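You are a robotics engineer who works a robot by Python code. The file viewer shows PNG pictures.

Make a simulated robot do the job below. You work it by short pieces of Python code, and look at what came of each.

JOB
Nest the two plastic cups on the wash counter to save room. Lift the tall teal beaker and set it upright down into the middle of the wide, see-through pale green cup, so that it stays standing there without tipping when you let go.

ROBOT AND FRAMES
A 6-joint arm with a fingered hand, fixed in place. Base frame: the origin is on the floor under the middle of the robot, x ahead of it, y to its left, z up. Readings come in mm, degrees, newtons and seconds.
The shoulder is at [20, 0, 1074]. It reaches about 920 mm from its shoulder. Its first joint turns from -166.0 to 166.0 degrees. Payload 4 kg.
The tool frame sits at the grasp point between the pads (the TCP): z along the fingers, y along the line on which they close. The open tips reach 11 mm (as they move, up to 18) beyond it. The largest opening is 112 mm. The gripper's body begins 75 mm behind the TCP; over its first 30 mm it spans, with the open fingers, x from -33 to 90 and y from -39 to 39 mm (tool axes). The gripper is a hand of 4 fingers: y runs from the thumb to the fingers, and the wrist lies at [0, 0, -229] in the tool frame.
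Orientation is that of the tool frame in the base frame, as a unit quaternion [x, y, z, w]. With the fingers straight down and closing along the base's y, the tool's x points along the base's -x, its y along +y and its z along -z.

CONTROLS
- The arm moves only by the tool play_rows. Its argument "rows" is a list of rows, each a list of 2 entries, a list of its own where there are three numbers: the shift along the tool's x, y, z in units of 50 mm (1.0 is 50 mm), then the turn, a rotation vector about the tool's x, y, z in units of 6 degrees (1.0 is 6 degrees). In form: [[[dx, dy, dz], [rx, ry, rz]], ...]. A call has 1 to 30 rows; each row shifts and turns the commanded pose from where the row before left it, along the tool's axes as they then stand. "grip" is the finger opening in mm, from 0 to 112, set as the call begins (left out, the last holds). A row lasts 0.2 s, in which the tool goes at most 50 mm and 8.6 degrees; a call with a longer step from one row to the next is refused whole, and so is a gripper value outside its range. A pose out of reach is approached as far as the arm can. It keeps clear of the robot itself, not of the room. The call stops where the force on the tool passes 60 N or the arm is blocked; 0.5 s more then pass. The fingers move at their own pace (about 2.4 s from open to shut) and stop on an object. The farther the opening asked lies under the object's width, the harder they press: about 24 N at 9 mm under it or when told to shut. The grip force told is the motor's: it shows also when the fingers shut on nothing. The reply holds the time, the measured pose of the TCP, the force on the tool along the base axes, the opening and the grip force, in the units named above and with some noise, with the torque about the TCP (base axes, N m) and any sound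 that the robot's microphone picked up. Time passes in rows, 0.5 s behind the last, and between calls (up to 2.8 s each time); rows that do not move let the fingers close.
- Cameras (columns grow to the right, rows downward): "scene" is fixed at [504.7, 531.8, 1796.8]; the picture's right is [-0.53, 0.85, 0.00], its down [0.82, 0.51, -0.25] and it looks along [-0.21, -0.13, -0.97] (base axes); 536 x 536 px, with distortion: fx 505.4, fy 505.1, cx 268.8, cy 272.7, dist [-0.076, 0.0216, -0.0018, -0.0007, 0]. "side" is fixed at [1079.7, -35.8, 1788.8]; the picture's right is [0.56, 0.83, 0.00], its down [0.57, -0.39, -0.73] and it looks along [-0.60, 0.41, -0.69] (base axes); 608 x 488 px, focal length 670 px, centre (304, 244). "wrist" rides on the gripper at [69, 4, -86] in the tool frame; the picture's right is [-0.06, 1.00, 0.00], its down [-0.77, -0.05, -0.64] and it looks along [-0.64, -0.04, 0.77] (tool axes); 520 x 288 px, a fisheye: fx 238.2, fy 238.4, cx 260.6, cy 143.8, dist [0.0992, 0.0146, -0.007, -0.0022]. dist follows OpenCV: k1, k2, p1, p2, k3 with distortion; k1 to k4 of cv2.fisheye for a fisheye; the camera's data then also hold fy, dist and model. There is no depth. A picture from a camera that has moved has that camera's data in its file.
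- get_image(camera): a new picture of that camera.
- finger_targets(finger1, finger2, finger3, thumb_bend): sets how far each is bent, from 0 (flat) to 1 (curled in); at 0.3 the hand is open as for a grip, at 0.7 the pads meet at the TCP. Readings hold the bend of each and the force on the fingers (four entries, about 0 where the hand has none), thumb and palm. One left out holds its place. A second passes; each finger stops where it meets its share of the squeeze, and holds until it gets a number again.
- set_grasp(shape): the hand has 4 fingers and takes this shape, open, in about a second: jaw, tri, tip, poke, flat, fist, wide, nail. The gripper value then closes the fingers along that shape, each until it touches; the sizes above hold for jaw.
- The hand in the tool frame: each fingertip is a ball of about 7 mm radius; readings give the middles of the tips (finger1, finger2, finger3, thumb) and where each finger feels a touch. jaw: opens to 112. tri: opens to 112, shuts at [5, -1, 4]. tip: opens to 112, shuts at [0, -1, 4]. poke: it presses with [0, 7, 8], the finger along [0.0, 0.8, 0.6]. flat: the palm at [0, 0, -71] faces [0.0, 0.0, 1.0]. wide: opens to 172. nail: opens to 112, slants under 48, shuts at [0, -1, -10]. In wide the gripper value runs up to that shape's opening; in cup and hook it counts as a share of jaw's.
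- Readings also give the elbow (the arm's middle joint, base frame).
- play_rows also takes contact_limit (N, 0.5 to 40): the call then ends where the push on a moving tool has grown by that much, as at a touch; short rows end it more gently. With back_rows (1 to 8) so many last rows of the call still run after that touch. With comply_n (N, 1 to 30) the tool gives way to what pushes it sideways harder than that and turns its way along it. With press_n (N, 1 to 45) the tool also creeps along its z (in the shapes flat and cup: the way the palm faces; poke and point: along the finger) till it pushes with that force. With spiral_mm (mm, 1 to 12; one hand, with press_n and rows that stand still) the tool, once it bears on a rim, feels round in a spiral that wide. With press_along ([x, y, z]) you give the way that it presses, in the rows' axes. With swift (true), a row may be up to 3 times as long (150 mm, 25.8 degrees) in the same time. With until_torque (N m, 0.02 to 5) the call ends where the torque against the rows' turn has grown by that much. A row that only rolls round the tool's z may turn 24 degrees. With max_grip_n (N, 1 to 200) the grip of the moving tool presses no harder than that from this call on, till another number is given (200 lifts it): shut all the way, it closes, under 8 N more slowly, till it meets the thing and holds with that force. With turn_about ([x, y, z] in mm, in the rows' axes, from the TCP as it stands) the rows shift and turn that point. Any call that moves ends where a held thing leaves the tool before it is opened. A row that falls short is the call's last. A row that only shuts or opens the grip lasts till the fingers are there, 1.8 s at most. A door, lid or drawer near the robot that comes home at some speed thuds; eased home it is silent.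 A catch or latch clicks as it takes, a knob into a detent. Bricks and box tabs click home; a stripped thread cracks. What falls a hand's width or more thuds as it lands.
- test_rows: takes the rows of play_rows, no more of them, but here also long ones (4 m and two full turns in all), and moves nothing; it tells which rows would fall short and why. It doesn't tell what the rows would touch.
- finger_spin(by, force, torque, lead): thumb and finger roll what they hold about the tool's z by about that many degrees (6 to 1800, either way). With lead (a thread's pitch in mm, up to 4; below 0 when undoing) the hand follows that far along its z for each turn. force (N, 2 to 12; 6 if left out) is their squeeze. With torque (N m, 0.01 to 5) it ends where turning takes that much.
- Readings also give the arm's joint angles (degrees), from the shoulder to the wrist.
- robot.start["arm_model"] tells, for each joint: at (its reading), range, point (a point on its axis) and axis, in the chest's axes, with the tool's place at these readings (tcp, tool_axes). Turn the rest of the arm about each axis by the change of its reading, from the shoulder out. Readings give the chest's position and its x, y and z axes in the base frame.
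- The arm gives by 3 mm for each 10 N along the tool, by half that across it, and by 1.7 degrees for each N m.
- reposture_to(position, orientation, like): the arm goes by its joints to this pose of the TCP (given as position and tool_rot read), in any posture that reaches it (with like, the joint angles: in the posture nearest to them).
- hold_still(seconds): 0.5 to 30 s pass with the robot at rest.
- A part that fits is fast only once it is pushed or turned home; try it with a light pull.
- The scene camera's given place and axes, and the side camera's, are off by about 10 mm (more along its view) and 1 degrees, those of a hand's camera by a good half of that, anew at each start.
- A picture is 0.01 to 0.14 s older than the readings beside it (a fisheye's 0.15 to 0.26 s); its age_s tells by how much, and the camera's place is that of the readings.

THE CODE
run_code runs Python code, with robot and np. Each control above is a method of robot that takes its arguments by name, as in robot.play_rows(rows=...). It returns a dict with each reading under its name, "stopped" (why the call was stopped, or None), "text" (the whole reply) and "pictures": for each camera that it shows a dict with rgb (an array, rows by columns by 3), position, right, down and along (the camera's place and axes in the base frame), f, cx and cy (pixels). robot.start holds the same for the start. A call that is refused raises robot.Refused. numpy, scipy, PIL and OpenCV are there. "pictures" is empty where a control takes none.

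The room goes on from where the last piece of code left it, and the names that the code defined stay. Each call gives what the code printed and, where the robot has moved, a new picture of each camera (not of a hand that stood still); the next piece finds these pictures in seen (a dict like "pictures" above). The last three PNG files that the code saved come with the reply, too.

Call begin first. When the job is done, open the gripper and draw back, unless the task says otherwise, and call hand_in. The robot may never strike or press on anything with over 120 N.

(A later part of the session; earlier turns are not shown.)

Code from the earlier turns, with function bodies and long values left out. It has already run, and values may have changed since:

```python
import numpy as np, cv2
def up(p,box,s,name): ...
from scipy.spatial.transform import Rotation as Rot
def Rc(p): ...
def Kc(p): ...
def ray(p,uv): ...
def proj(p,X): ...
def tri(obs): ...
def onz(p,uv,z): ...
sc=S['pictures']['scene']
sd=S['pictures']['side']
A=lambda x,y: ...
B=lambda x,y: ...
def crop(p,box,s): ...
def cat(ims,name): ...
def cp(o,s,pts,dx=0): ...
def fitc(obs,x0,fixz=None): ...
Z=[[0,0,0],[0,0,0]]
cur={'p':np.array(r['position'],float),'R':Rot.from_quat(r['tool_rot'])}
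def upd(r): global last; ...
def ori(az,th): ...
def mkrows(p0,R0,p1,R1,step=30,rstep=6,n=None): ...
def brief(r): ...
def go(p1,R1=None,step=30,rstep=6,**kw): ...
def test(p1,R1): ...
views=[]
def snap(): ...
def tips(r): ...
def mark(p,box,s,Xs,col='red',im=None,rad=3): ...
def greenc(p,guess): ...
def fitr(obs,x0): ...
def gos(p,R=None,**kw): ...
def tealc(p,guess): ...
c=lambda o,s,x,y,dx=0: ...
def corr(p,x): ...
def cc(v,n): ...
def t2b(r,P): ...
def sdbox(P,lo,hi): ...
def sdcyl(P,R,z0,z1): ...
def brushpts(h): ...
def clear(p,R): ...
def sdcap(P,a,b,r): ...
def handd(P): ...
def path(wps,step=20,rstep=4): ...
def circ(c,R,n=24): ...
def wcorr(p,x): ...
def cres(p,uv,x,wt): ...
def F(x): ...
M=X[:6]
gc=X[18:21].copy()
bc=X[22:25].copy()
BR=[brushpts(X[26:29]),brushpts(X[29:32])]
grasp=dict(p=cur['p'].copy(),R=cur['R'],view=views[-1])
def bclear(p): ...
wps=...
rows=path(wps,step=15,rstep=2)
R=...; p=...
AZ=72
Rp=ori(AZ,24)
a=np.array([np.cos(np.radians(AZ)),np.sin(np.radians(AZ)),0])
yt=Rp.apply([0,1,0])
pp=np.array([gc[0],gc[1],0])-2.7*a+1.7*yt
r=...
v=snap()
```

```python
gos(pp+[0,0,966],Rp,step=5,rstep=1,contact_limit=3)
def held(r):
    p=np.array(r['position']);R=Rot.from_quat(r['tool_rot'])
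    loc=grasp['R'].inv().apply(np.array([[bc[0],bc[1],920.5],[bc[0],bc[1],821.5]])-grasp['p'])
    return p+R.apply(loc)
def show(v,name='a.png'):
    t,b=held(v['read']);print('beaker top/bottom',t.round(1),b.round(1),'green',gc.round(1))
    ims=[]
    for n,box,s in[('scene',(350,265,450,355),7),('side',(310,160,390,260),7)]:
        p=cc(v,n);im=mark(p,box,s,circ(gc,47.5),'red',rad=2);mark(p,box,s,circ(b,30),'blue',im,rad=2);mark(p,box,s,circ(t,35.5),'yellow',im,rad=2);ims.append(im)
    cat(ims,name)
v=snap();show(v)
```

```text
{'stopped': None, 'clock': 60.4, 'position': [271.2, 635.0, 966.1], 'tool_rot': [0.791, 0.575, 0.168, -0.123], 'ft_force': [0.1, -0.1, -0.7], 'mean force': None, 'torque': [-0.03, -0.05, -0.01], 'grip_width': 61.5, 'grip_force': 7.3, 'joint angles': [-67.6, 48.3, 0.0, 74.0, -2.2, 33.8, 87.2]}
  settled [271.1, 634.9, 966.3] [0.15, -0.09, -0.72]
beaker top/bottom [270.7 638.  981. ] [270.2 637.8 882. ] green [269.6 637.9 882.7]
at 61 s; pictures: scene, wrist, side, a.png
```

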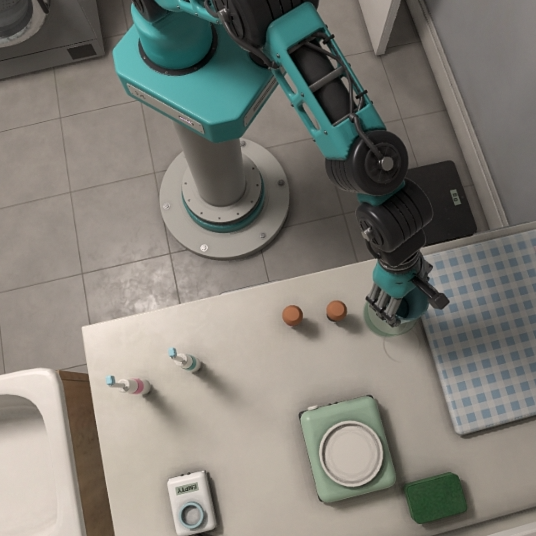

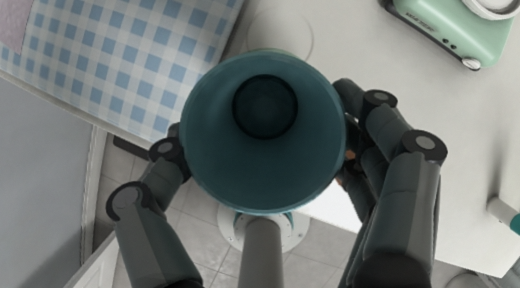

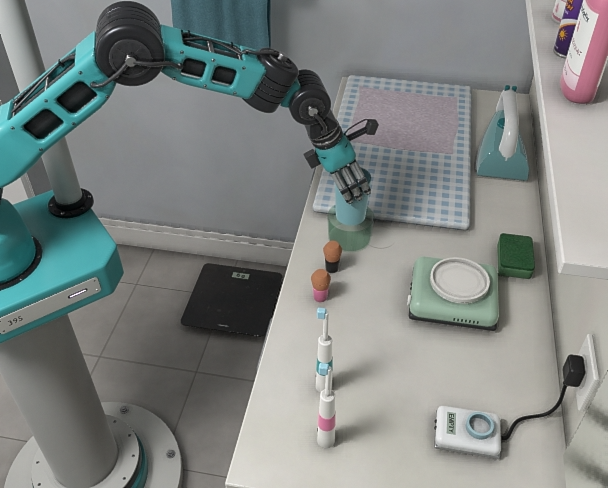

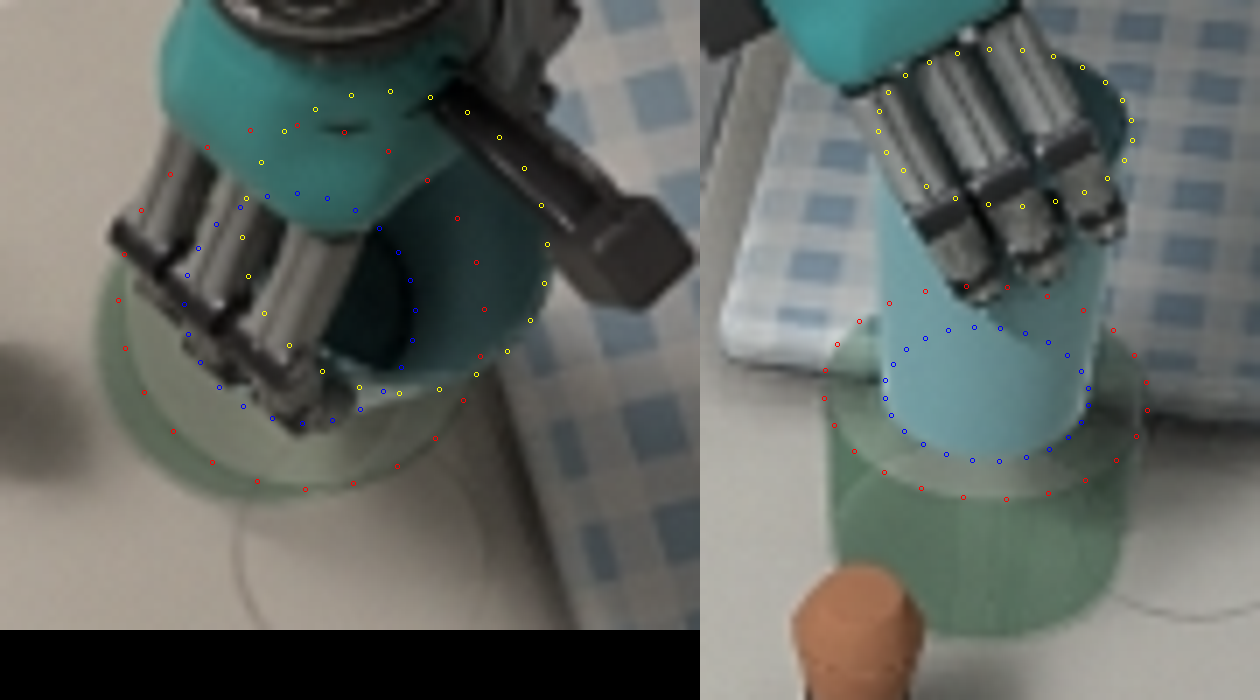

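```python
r=gos(pp+[0,0,922],Rp,step=4,rstep=1,contact_limit=2.5)
if not r['stopped']:
    r=go(cur['p']+[0,0,-20],None,step=0.8,contact_limit=1.8)
    print(r['text'])
    r=robot.hold_still(seconds=1);upd(r);print(r['text'])
v=snap();show(v)
crop(v['wrist'],(150,10,390,240),3).save('b.png')
```

```text
{'stopped': None, 'clock': 63.7, 'position': [268.2, 636.7, 921.6], 'tool_rot': [0.791, 0.575, 0.168, -0.123], 'ft_force': [-0.3, 0.8, -0.1], 'mean force': None, 'torque': [0.02, 0.02, 0.02], 'grip_width': 61.5, 'grip_force': 6.8, 'joint angles': [-67.9, 51.8, 0.0, 75.7, -1.9, 28.5, 87.2]}
  settled [268.2, 636.7, 921.8] [0.2, 0.17, -0.4]
{'stopped': "stopped in row 19: the force on the tool changed by as much as was asked; the commanded pose now lies on the row's line, as far along as the tool got", 'clock': 68.6, 'position': [269.5, 637.0, 910.6], 'tool_rot': [0.791, 0.575, 0.168, -0.123], 'ft_force': [0.1, 0.2, 0.7], 'mean force': None, 'torque': [-0.03, -0.02, 0.0], 'grip_width': 61.5, 'grip_force': 7.1, 'joint angles': [-67.8, 52.9, 0.0, 75.8, -1.9, 27.4, 87.1]}
clock: 68.6
position: [269.5, 637.0, 910.6]
tool_rot: [0.791, 0.575, 0.168, -0.123]
ft_force: [0.1, 0.2, 0.7]
torque: [-0.03, -0.02, 0.0]
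grip_width: 61.5
grip_force: 7.1
shape: jaw
bend: [0.5, 0.48, 0.51, 0.47]
finger forces: [2.3, 3.5, 1.5, 0.0, 7.4, 0.0]
fingertips: [[18.2, 34.6, 5.0], [0.2, 37.9, 5.0], [-19.1, 32.6, 5.5], [-0.1, -42.7, 3.1]]
touch: [[18.3, 30.1, 4.5], [1.2, 33.1, 4.7], [-15.9, 29.2, 6.1], [0.7, -37.1, 2.7]]
joint angles: [-67.8, 52.9, 0.0, 75.8, -1.9, 27.4, 87.1]
elbow: [145.4, 305.6, 1280.3]
joints allow a turn about the tool's z of: [80.0, -260.0]
chest position: [0.1, -0.4, 1074.6]
chest axes: [[1.0, 0.0, 0.0], [0.0, 1.0, 0.0], [0.0, 0.0, 1.0]]
stopped in row 19: the force on the tool changed by as much as was asked; the commanded pose now lies on the row's line, as far along as the tool got
clock: 69.6
position: [269.5, 637.0, 910.6]
tool_rot: [0.791, 0.575, 0.168, -0.123]
ft_force: [0.2, 0.4, -0.7]
mean force: [-0.09, 0.19, 0.5]
torque: [0.01, -0.03, 0.05]
grip_width: 61.5
grip_force: 7.0
shape: jaw
bend: [0.5, 0.48, 0.51, 0.47]
finger forces: [2.3, 3.6, 1.3, 0.0, 7.4, 0.1]
fingertips: [[18.2, 34.6, 5.0], [0.2, 37.9, 5.0], [-19.1, 32.6, 5.5], [-0.1, -42.7, 3.1]]
touch: [[17.4, 30.4, 3.9], [1.4, 33.2, 4.2], [-15.8, 28.7, 5.8], [0.8, -36.5, 3.3]]
joint angles: [-67.8, 52.9, 0.0, 75.8, -1.9, 27.4, 87.1]
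elbow: [145.4, 305.6, 1280.3]
chest position: [0.1, -0.4, 1074.6]
chest axes: [[1.0, 0.0, 0.0], [0.0, 1.0, 0.0], [0.0, 0.0, 1.0]]
beaker top/bottom [269.1 640.1 925.3] [268.6 639.9 826.3] green [269.6 637.9 882.7]
at 70 s; pictures: scene, wrist, side, a.png, b.png
```

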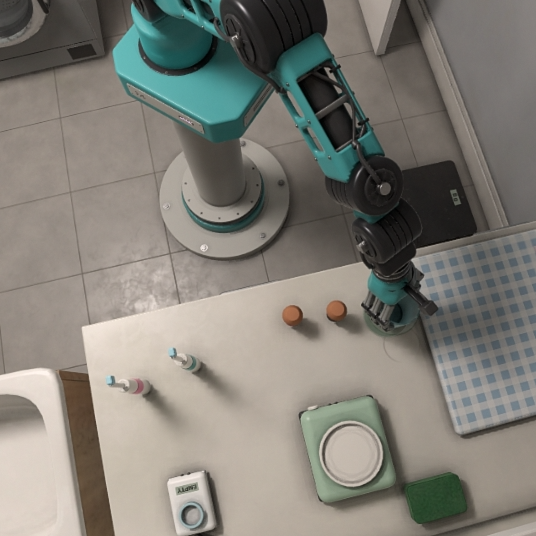

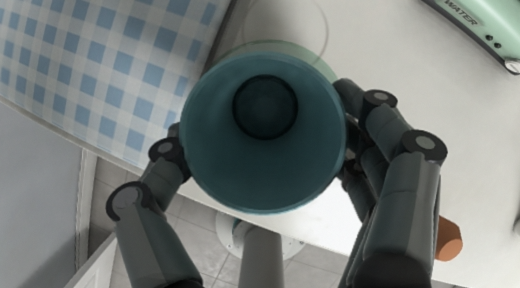

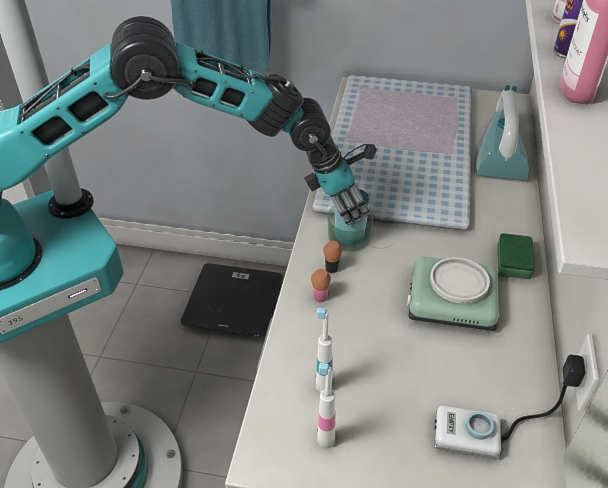

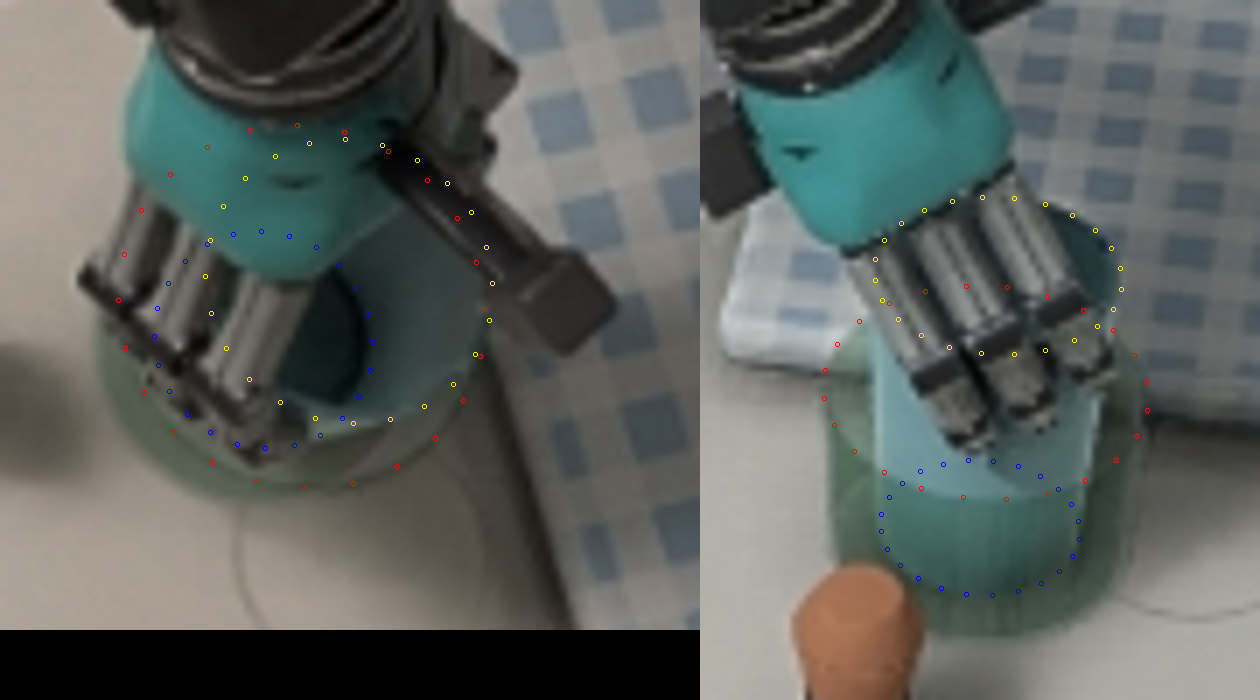

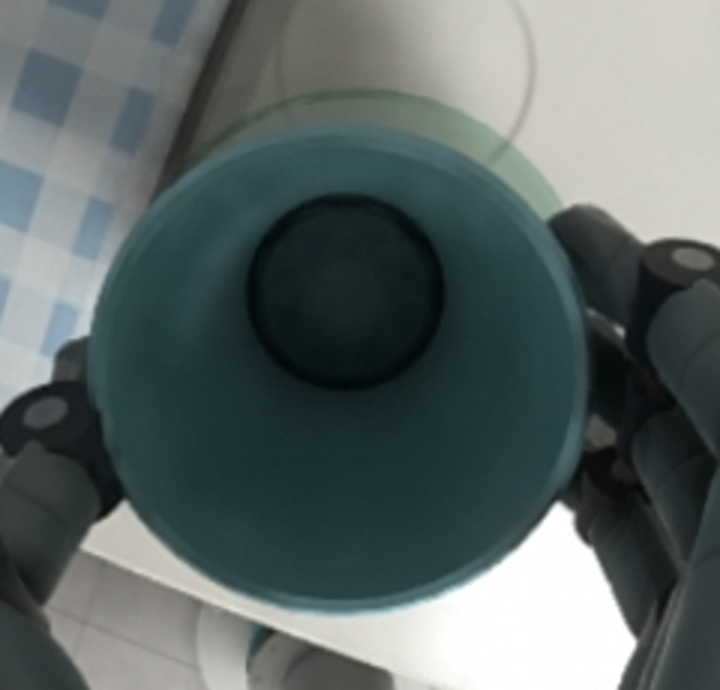

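```python
r=robot.play_rows(rows=[Z]*5,grip=76);upd(r);brief(r)
r=robot.play_rows(rows=[Z]*5,grip=98);upd(r);print(r['text'])
v=snap();show(v)
crop(v['wrist'],(110,10,430,240),3).save('b.png')
```

```text
{'stopped': None, 'clock': 71.8, 'position': [269.5, 637.0, 910.5], 'tool_rot': [0.791, 0.575, 0.168, -0.123], 'ft_force': [-0.1, 0.2, 0.3], 'mean force': [-0.22, 0.03, 0.15], 'torque': [-0.01, 0.02, -0.01], 'grip_width': 76.1, 'grip_force': 0.1, 'joint angles': [-67.8, 52.9, 0.0, 75.8, -2.0, 27.4, 87.1]}
clock: 73.5
position: [269.5, 637.0, 910.5]
tool_rot: [0.791, 0.575, 0.168, -0.123]
ft_force: [-0.4, -0.6, 0.5]
mean force: [-0.14, 0.04, 0.16]
torque: [0.0, 0.02, -0.02]
grip_width: 99.1
grip_force: 0.0
shape: jaw
bend: [0.35, 0.35, 0.35, 0.34]
finger forces: [0.0, 0.0, 0.0, 0.0, 0.0, 0.0]
fingertips: [[19.0, 55.0, 5.5], [-0.2, 55.1, 5.1], [-19.0, 56.2, 4.7], [-0.3, -58.3, 3.0]]
joint angles: [-67.8, 52.9, 0.0, 75.8, -2.0, 27.4, 87.1]
elbow: [145.4, 305.6, 1280.3]
joints allow a turn about the tool's z of: [80.0, -260.0]
chest position: [0.1, -0.4, 1074.6]
chest axes: [[1.0, 0.0, 0.0], [0.0, 1.0, 0.0], [0.0, 0.0, 1.0]]
beaker top/bottom [269.1 640.1 925.2] [268.6 639.9 826.2] green [269.6 637.9 882.7]
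at 74 s; pictures: scene, wrist, side, a.png, b.png
```

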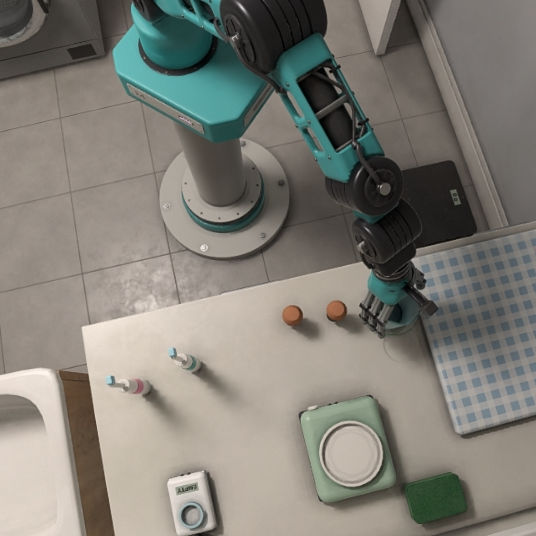

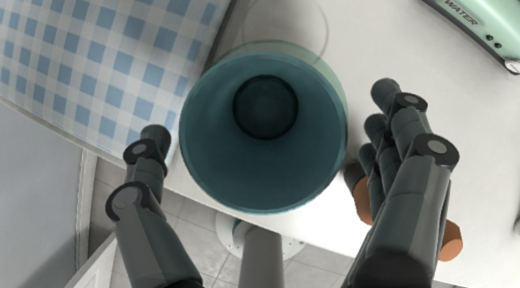

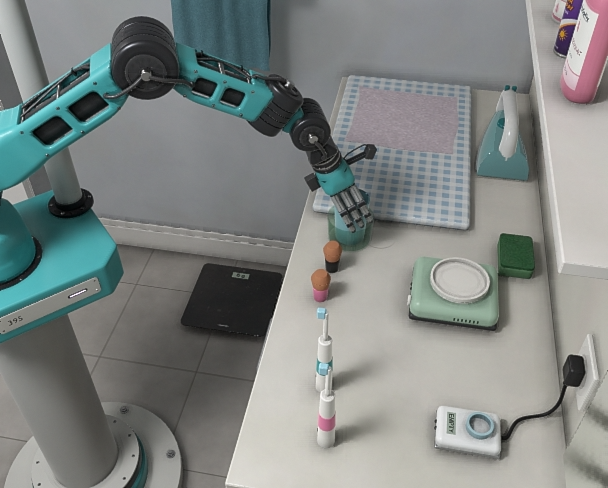

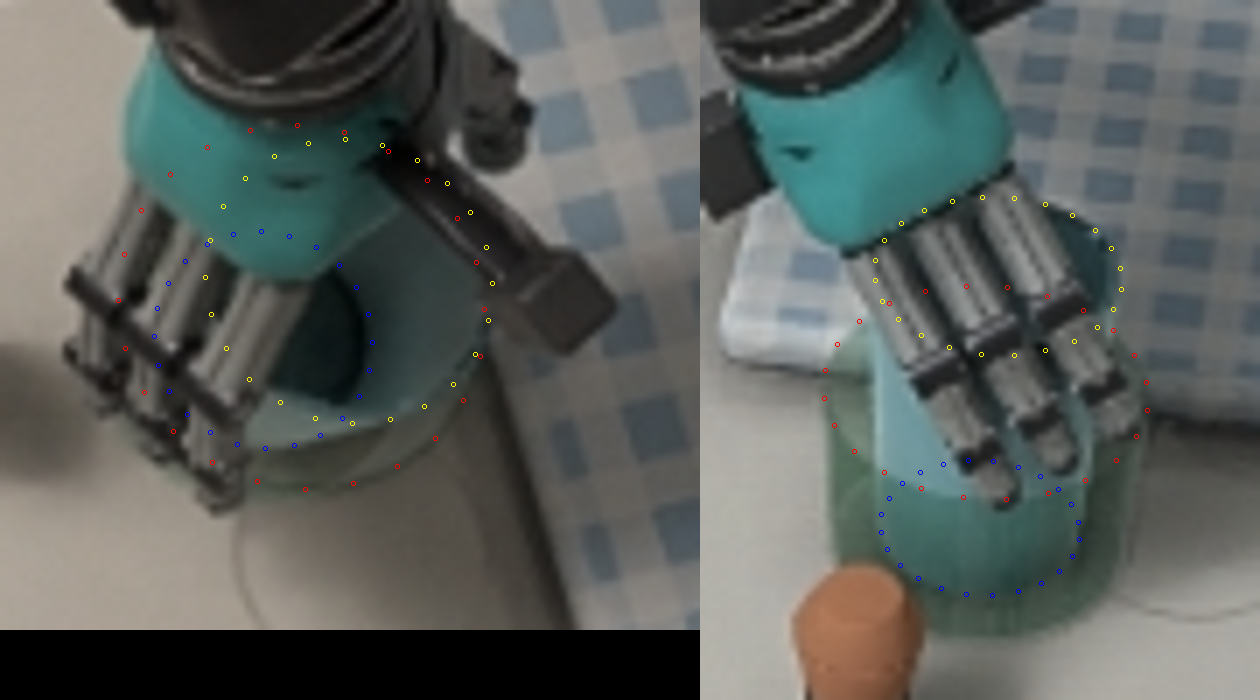

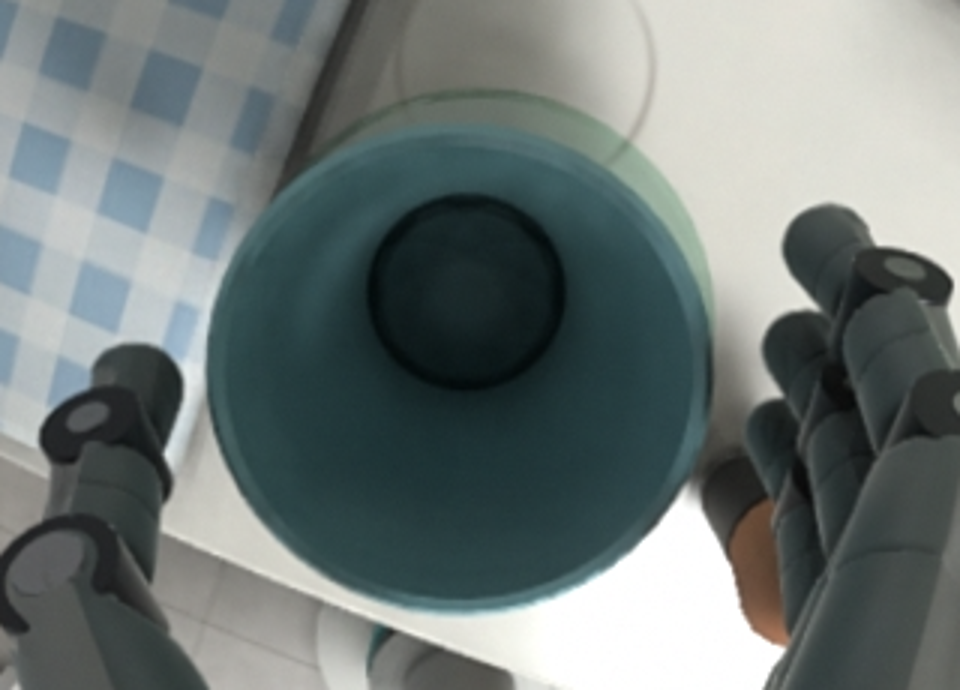

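```python
gos(cur['p']+[0,0,50],None,step=6)
gos(cur['p']+[0,0,130],None,step=15,grip=112)
v=snap();w=wcorr(v['wrist'],M)
tb=fitc([(w,tealc(w,[269,639,925]))],[269,639,925,35.5],925.3);print('beaker rim',tb)
im=mark(w,(190,30,340,170),6,circ(gc,47.5));mark(w,(190,30,340,170),6,circ([gc[0],gc[1],925.3],35.5),'yellow',im).save('a.png')
crop(v['side'],(310,170,390,260),8).save('b.png')
```

```text
{'stopped': None, 'clock': 75.7, 'position': [270.5, 635.2, 960.5], 'tool_rot': [0.791, 0.575, 0.168, -0.123], 'ft_force': [-0.2, -0.9, -1.3], 'mean force': None, 'torque': [0.02, 0.03, 0.04], 'grip_width': 99.1, 'grip_force': 0.0, 'joint angles': [-67.7, 48.9, 0.0, 74.0, -2.1, 33.2, 87.3]}
  settled [270.5, 635.2, 960.4] [-0.46, -0.03, 0.19]
{'stopped': None, 'clock': 78.4, 'position': [270.9, 636.5, 1091.2], 'tool_rot': [0.791, 0.575, 0.168, -0.123], 'ft_force': [-0.3, -0.1, 0.4], 'mean force': None, 'torque': [-0.01, -0.01, 0.0], 'grip_width': 112.1, 'grip_force': 0.1, 'joint angles': [-67.6, 42.5, 0.0, 61.1, -2.9, 52.5, 88.4]}
  settled [271.0, 636.6, 1090.8] [0.12, 0.07, 0.0]
beaker rim (array([268.2, 639. , 925.4,  36. ]), np.float64(0.32))
at 79 s; pictures: scene, wrist, side, a.png, b.png
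```

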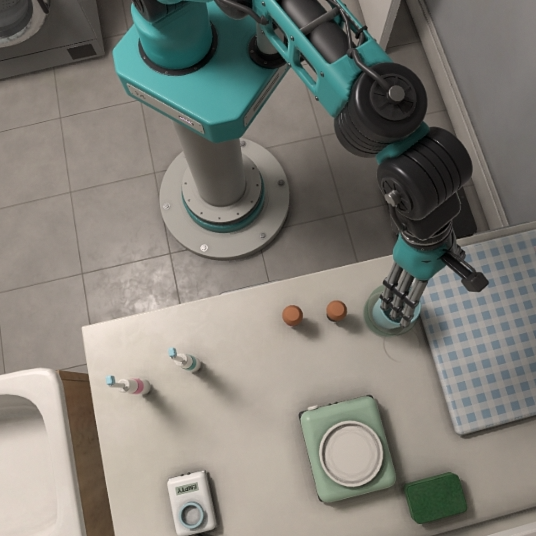

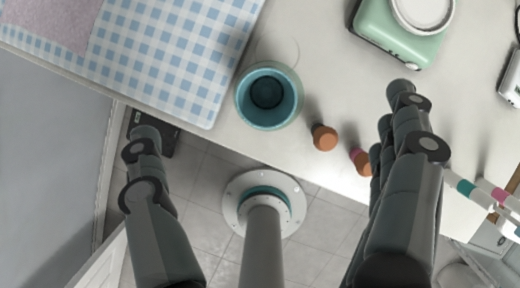

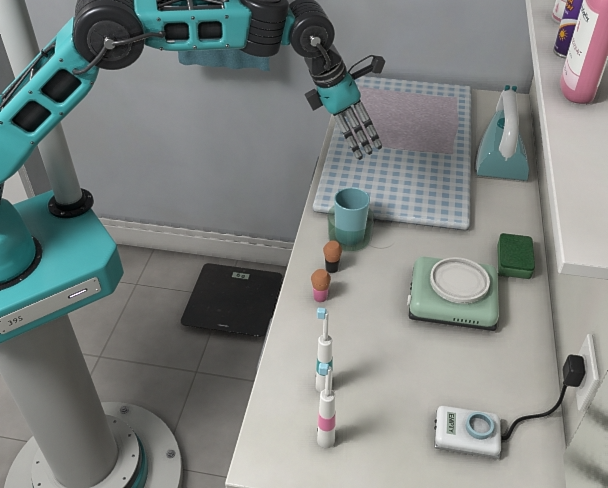

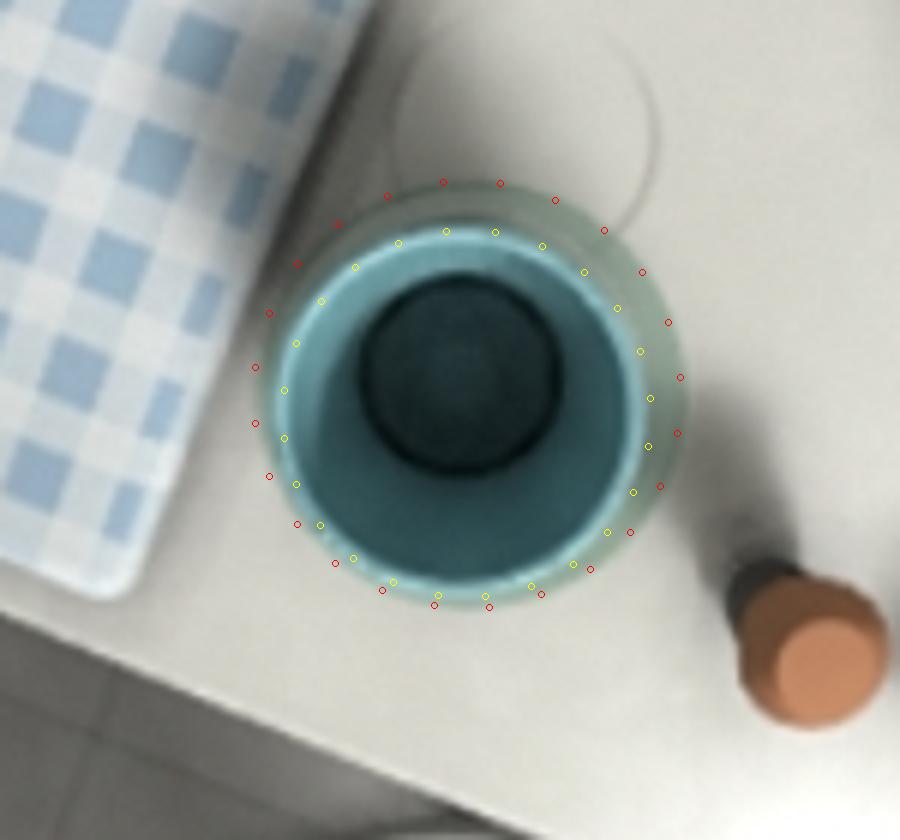

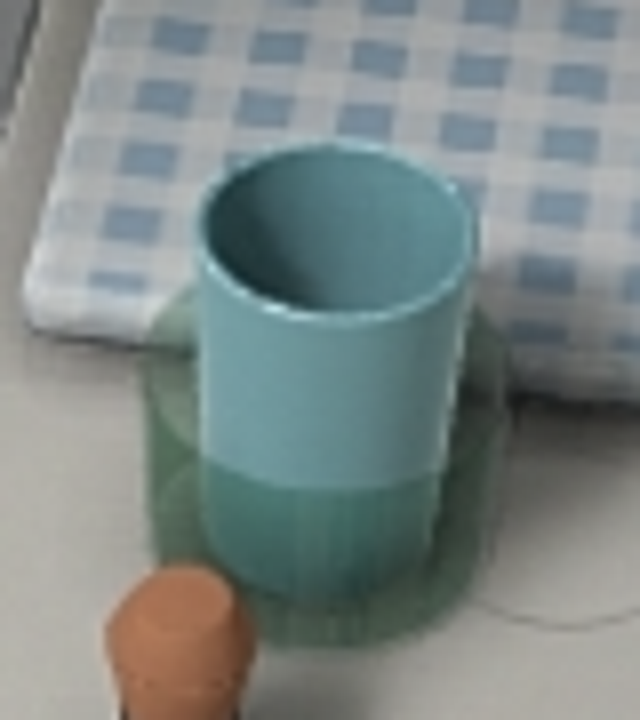

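```python
t=test([130,470,1160],ori(76,10));print(t)
if t.startswith('every'):gos([130,470,1160],ori(76,10),step=20,rstep=3)
r=robot.hold_still(seconds=3);upd(r)
v=snap()
cat([crop(sc,(80,260,480,536),2),crop(v['scene'],(80,260,480,536),2)],'a.png')
cat([crop(sd,(280,170,570,488),2),crop(v['side'],(280,170,570,488),2)],'b.png')
```

```text
every row is in reach
fingertips at the last pose, as now bent (base frame): [[194.0, 474.0, 1158.0], [190.0, 456.0, 1155.0], [184.0, 438.0, 1151.0], [67.0, 486.0, 1157.0]]
{'stopped': None, 'clock': 81.9, 'position': [129.0, 469.2, 1157.8], 'tool_rot': [0.785, 0.613, 0.07, -0.053], 'ft_force': [0.2, 0.6, 0.6], 'mean force': None, 'torque': [0.03, 0.05, 0.0], 'grip_width': 112.1, 'grip_force': 0.1, 'joint angles': [-77.3, 16.0, 0.0, 91.1, 0.8, 62.9, 90.7]}
  settled [128.8, 470.8, 1159.0] [-0.3, -0.05, 0.08]
at 85 s; pictures: scene, wrist, side, a.png, b.png
```

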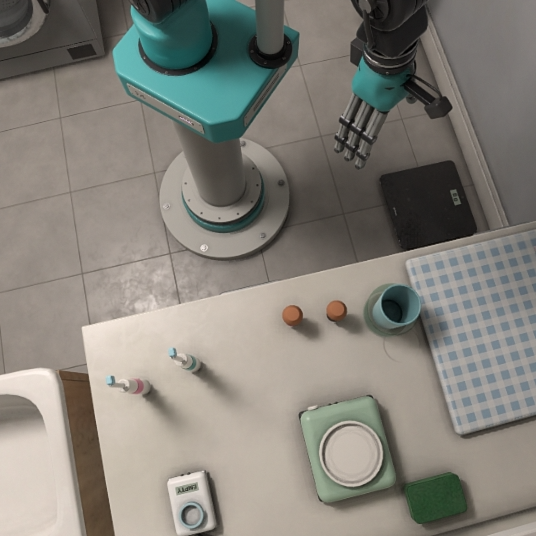

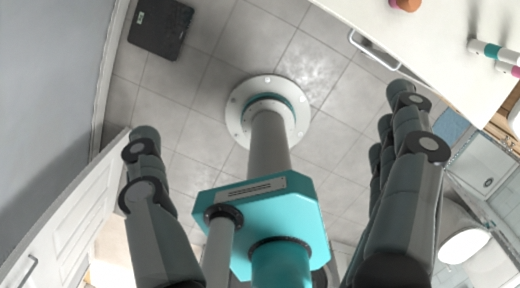

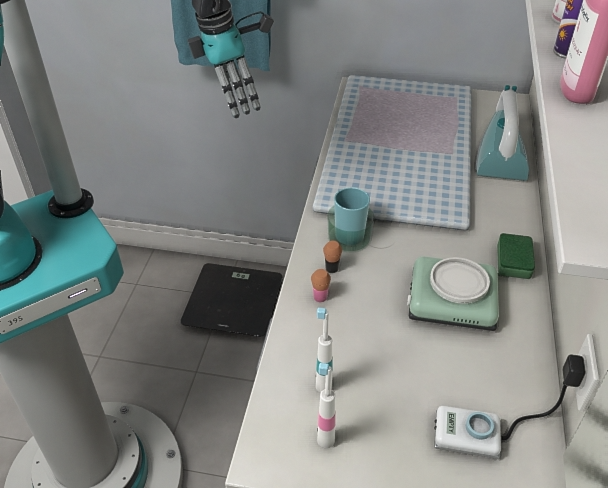

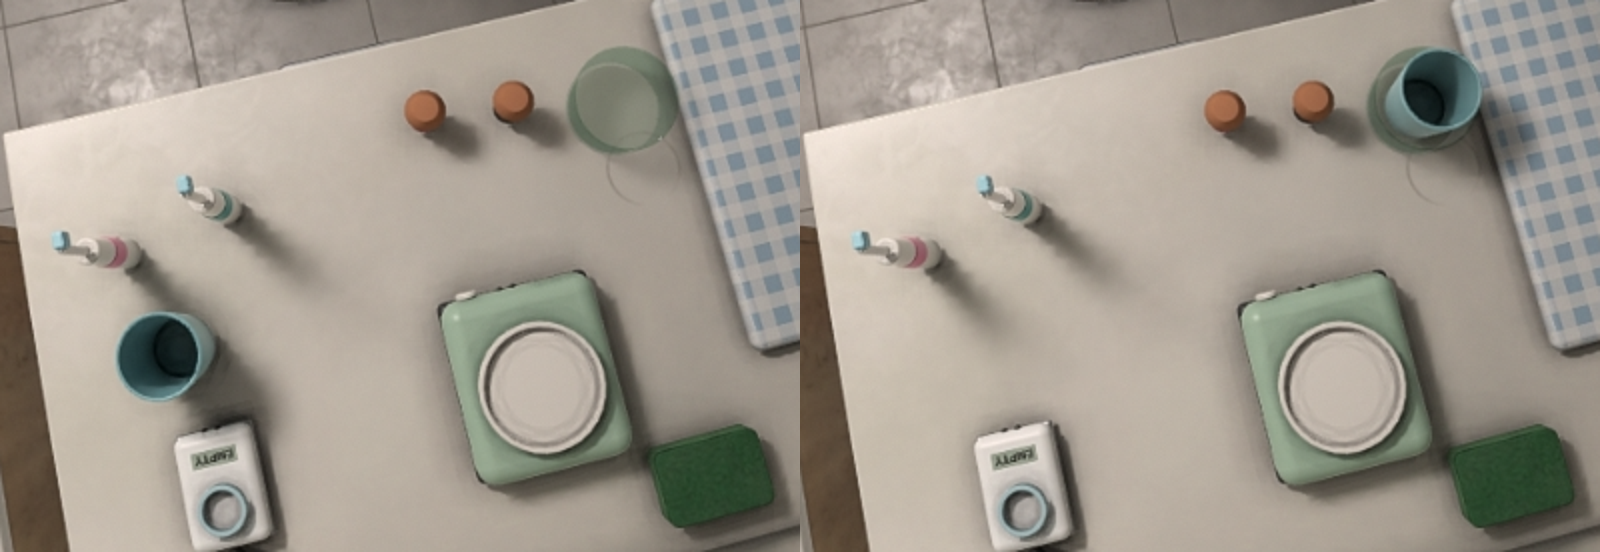

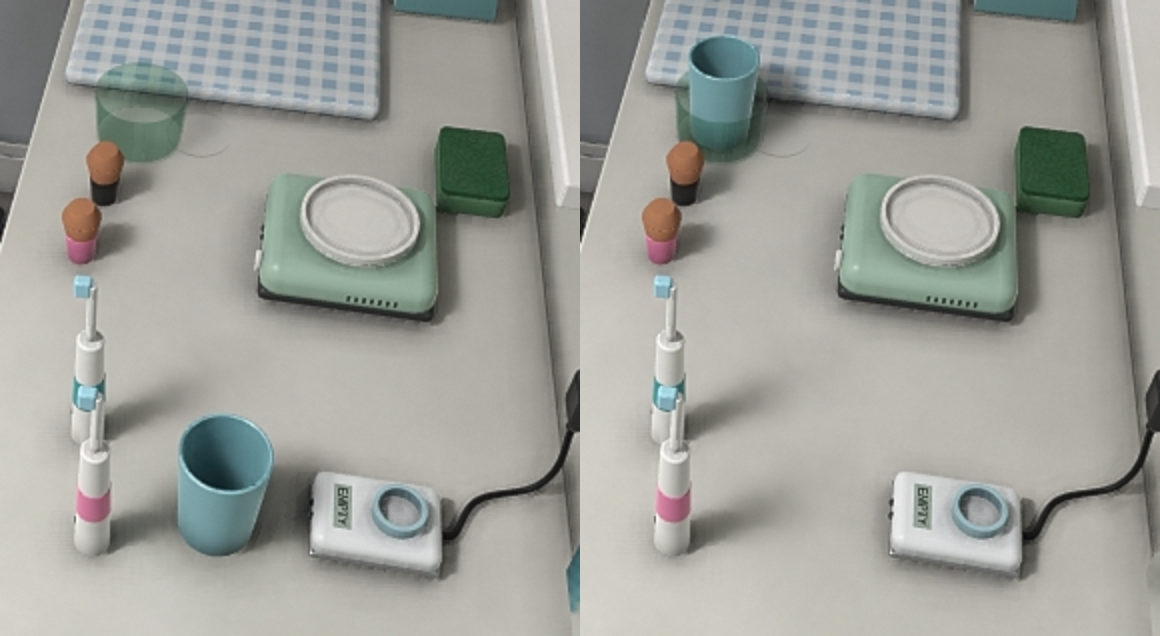

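Request:
hand_in()

```text
Handed in.
```

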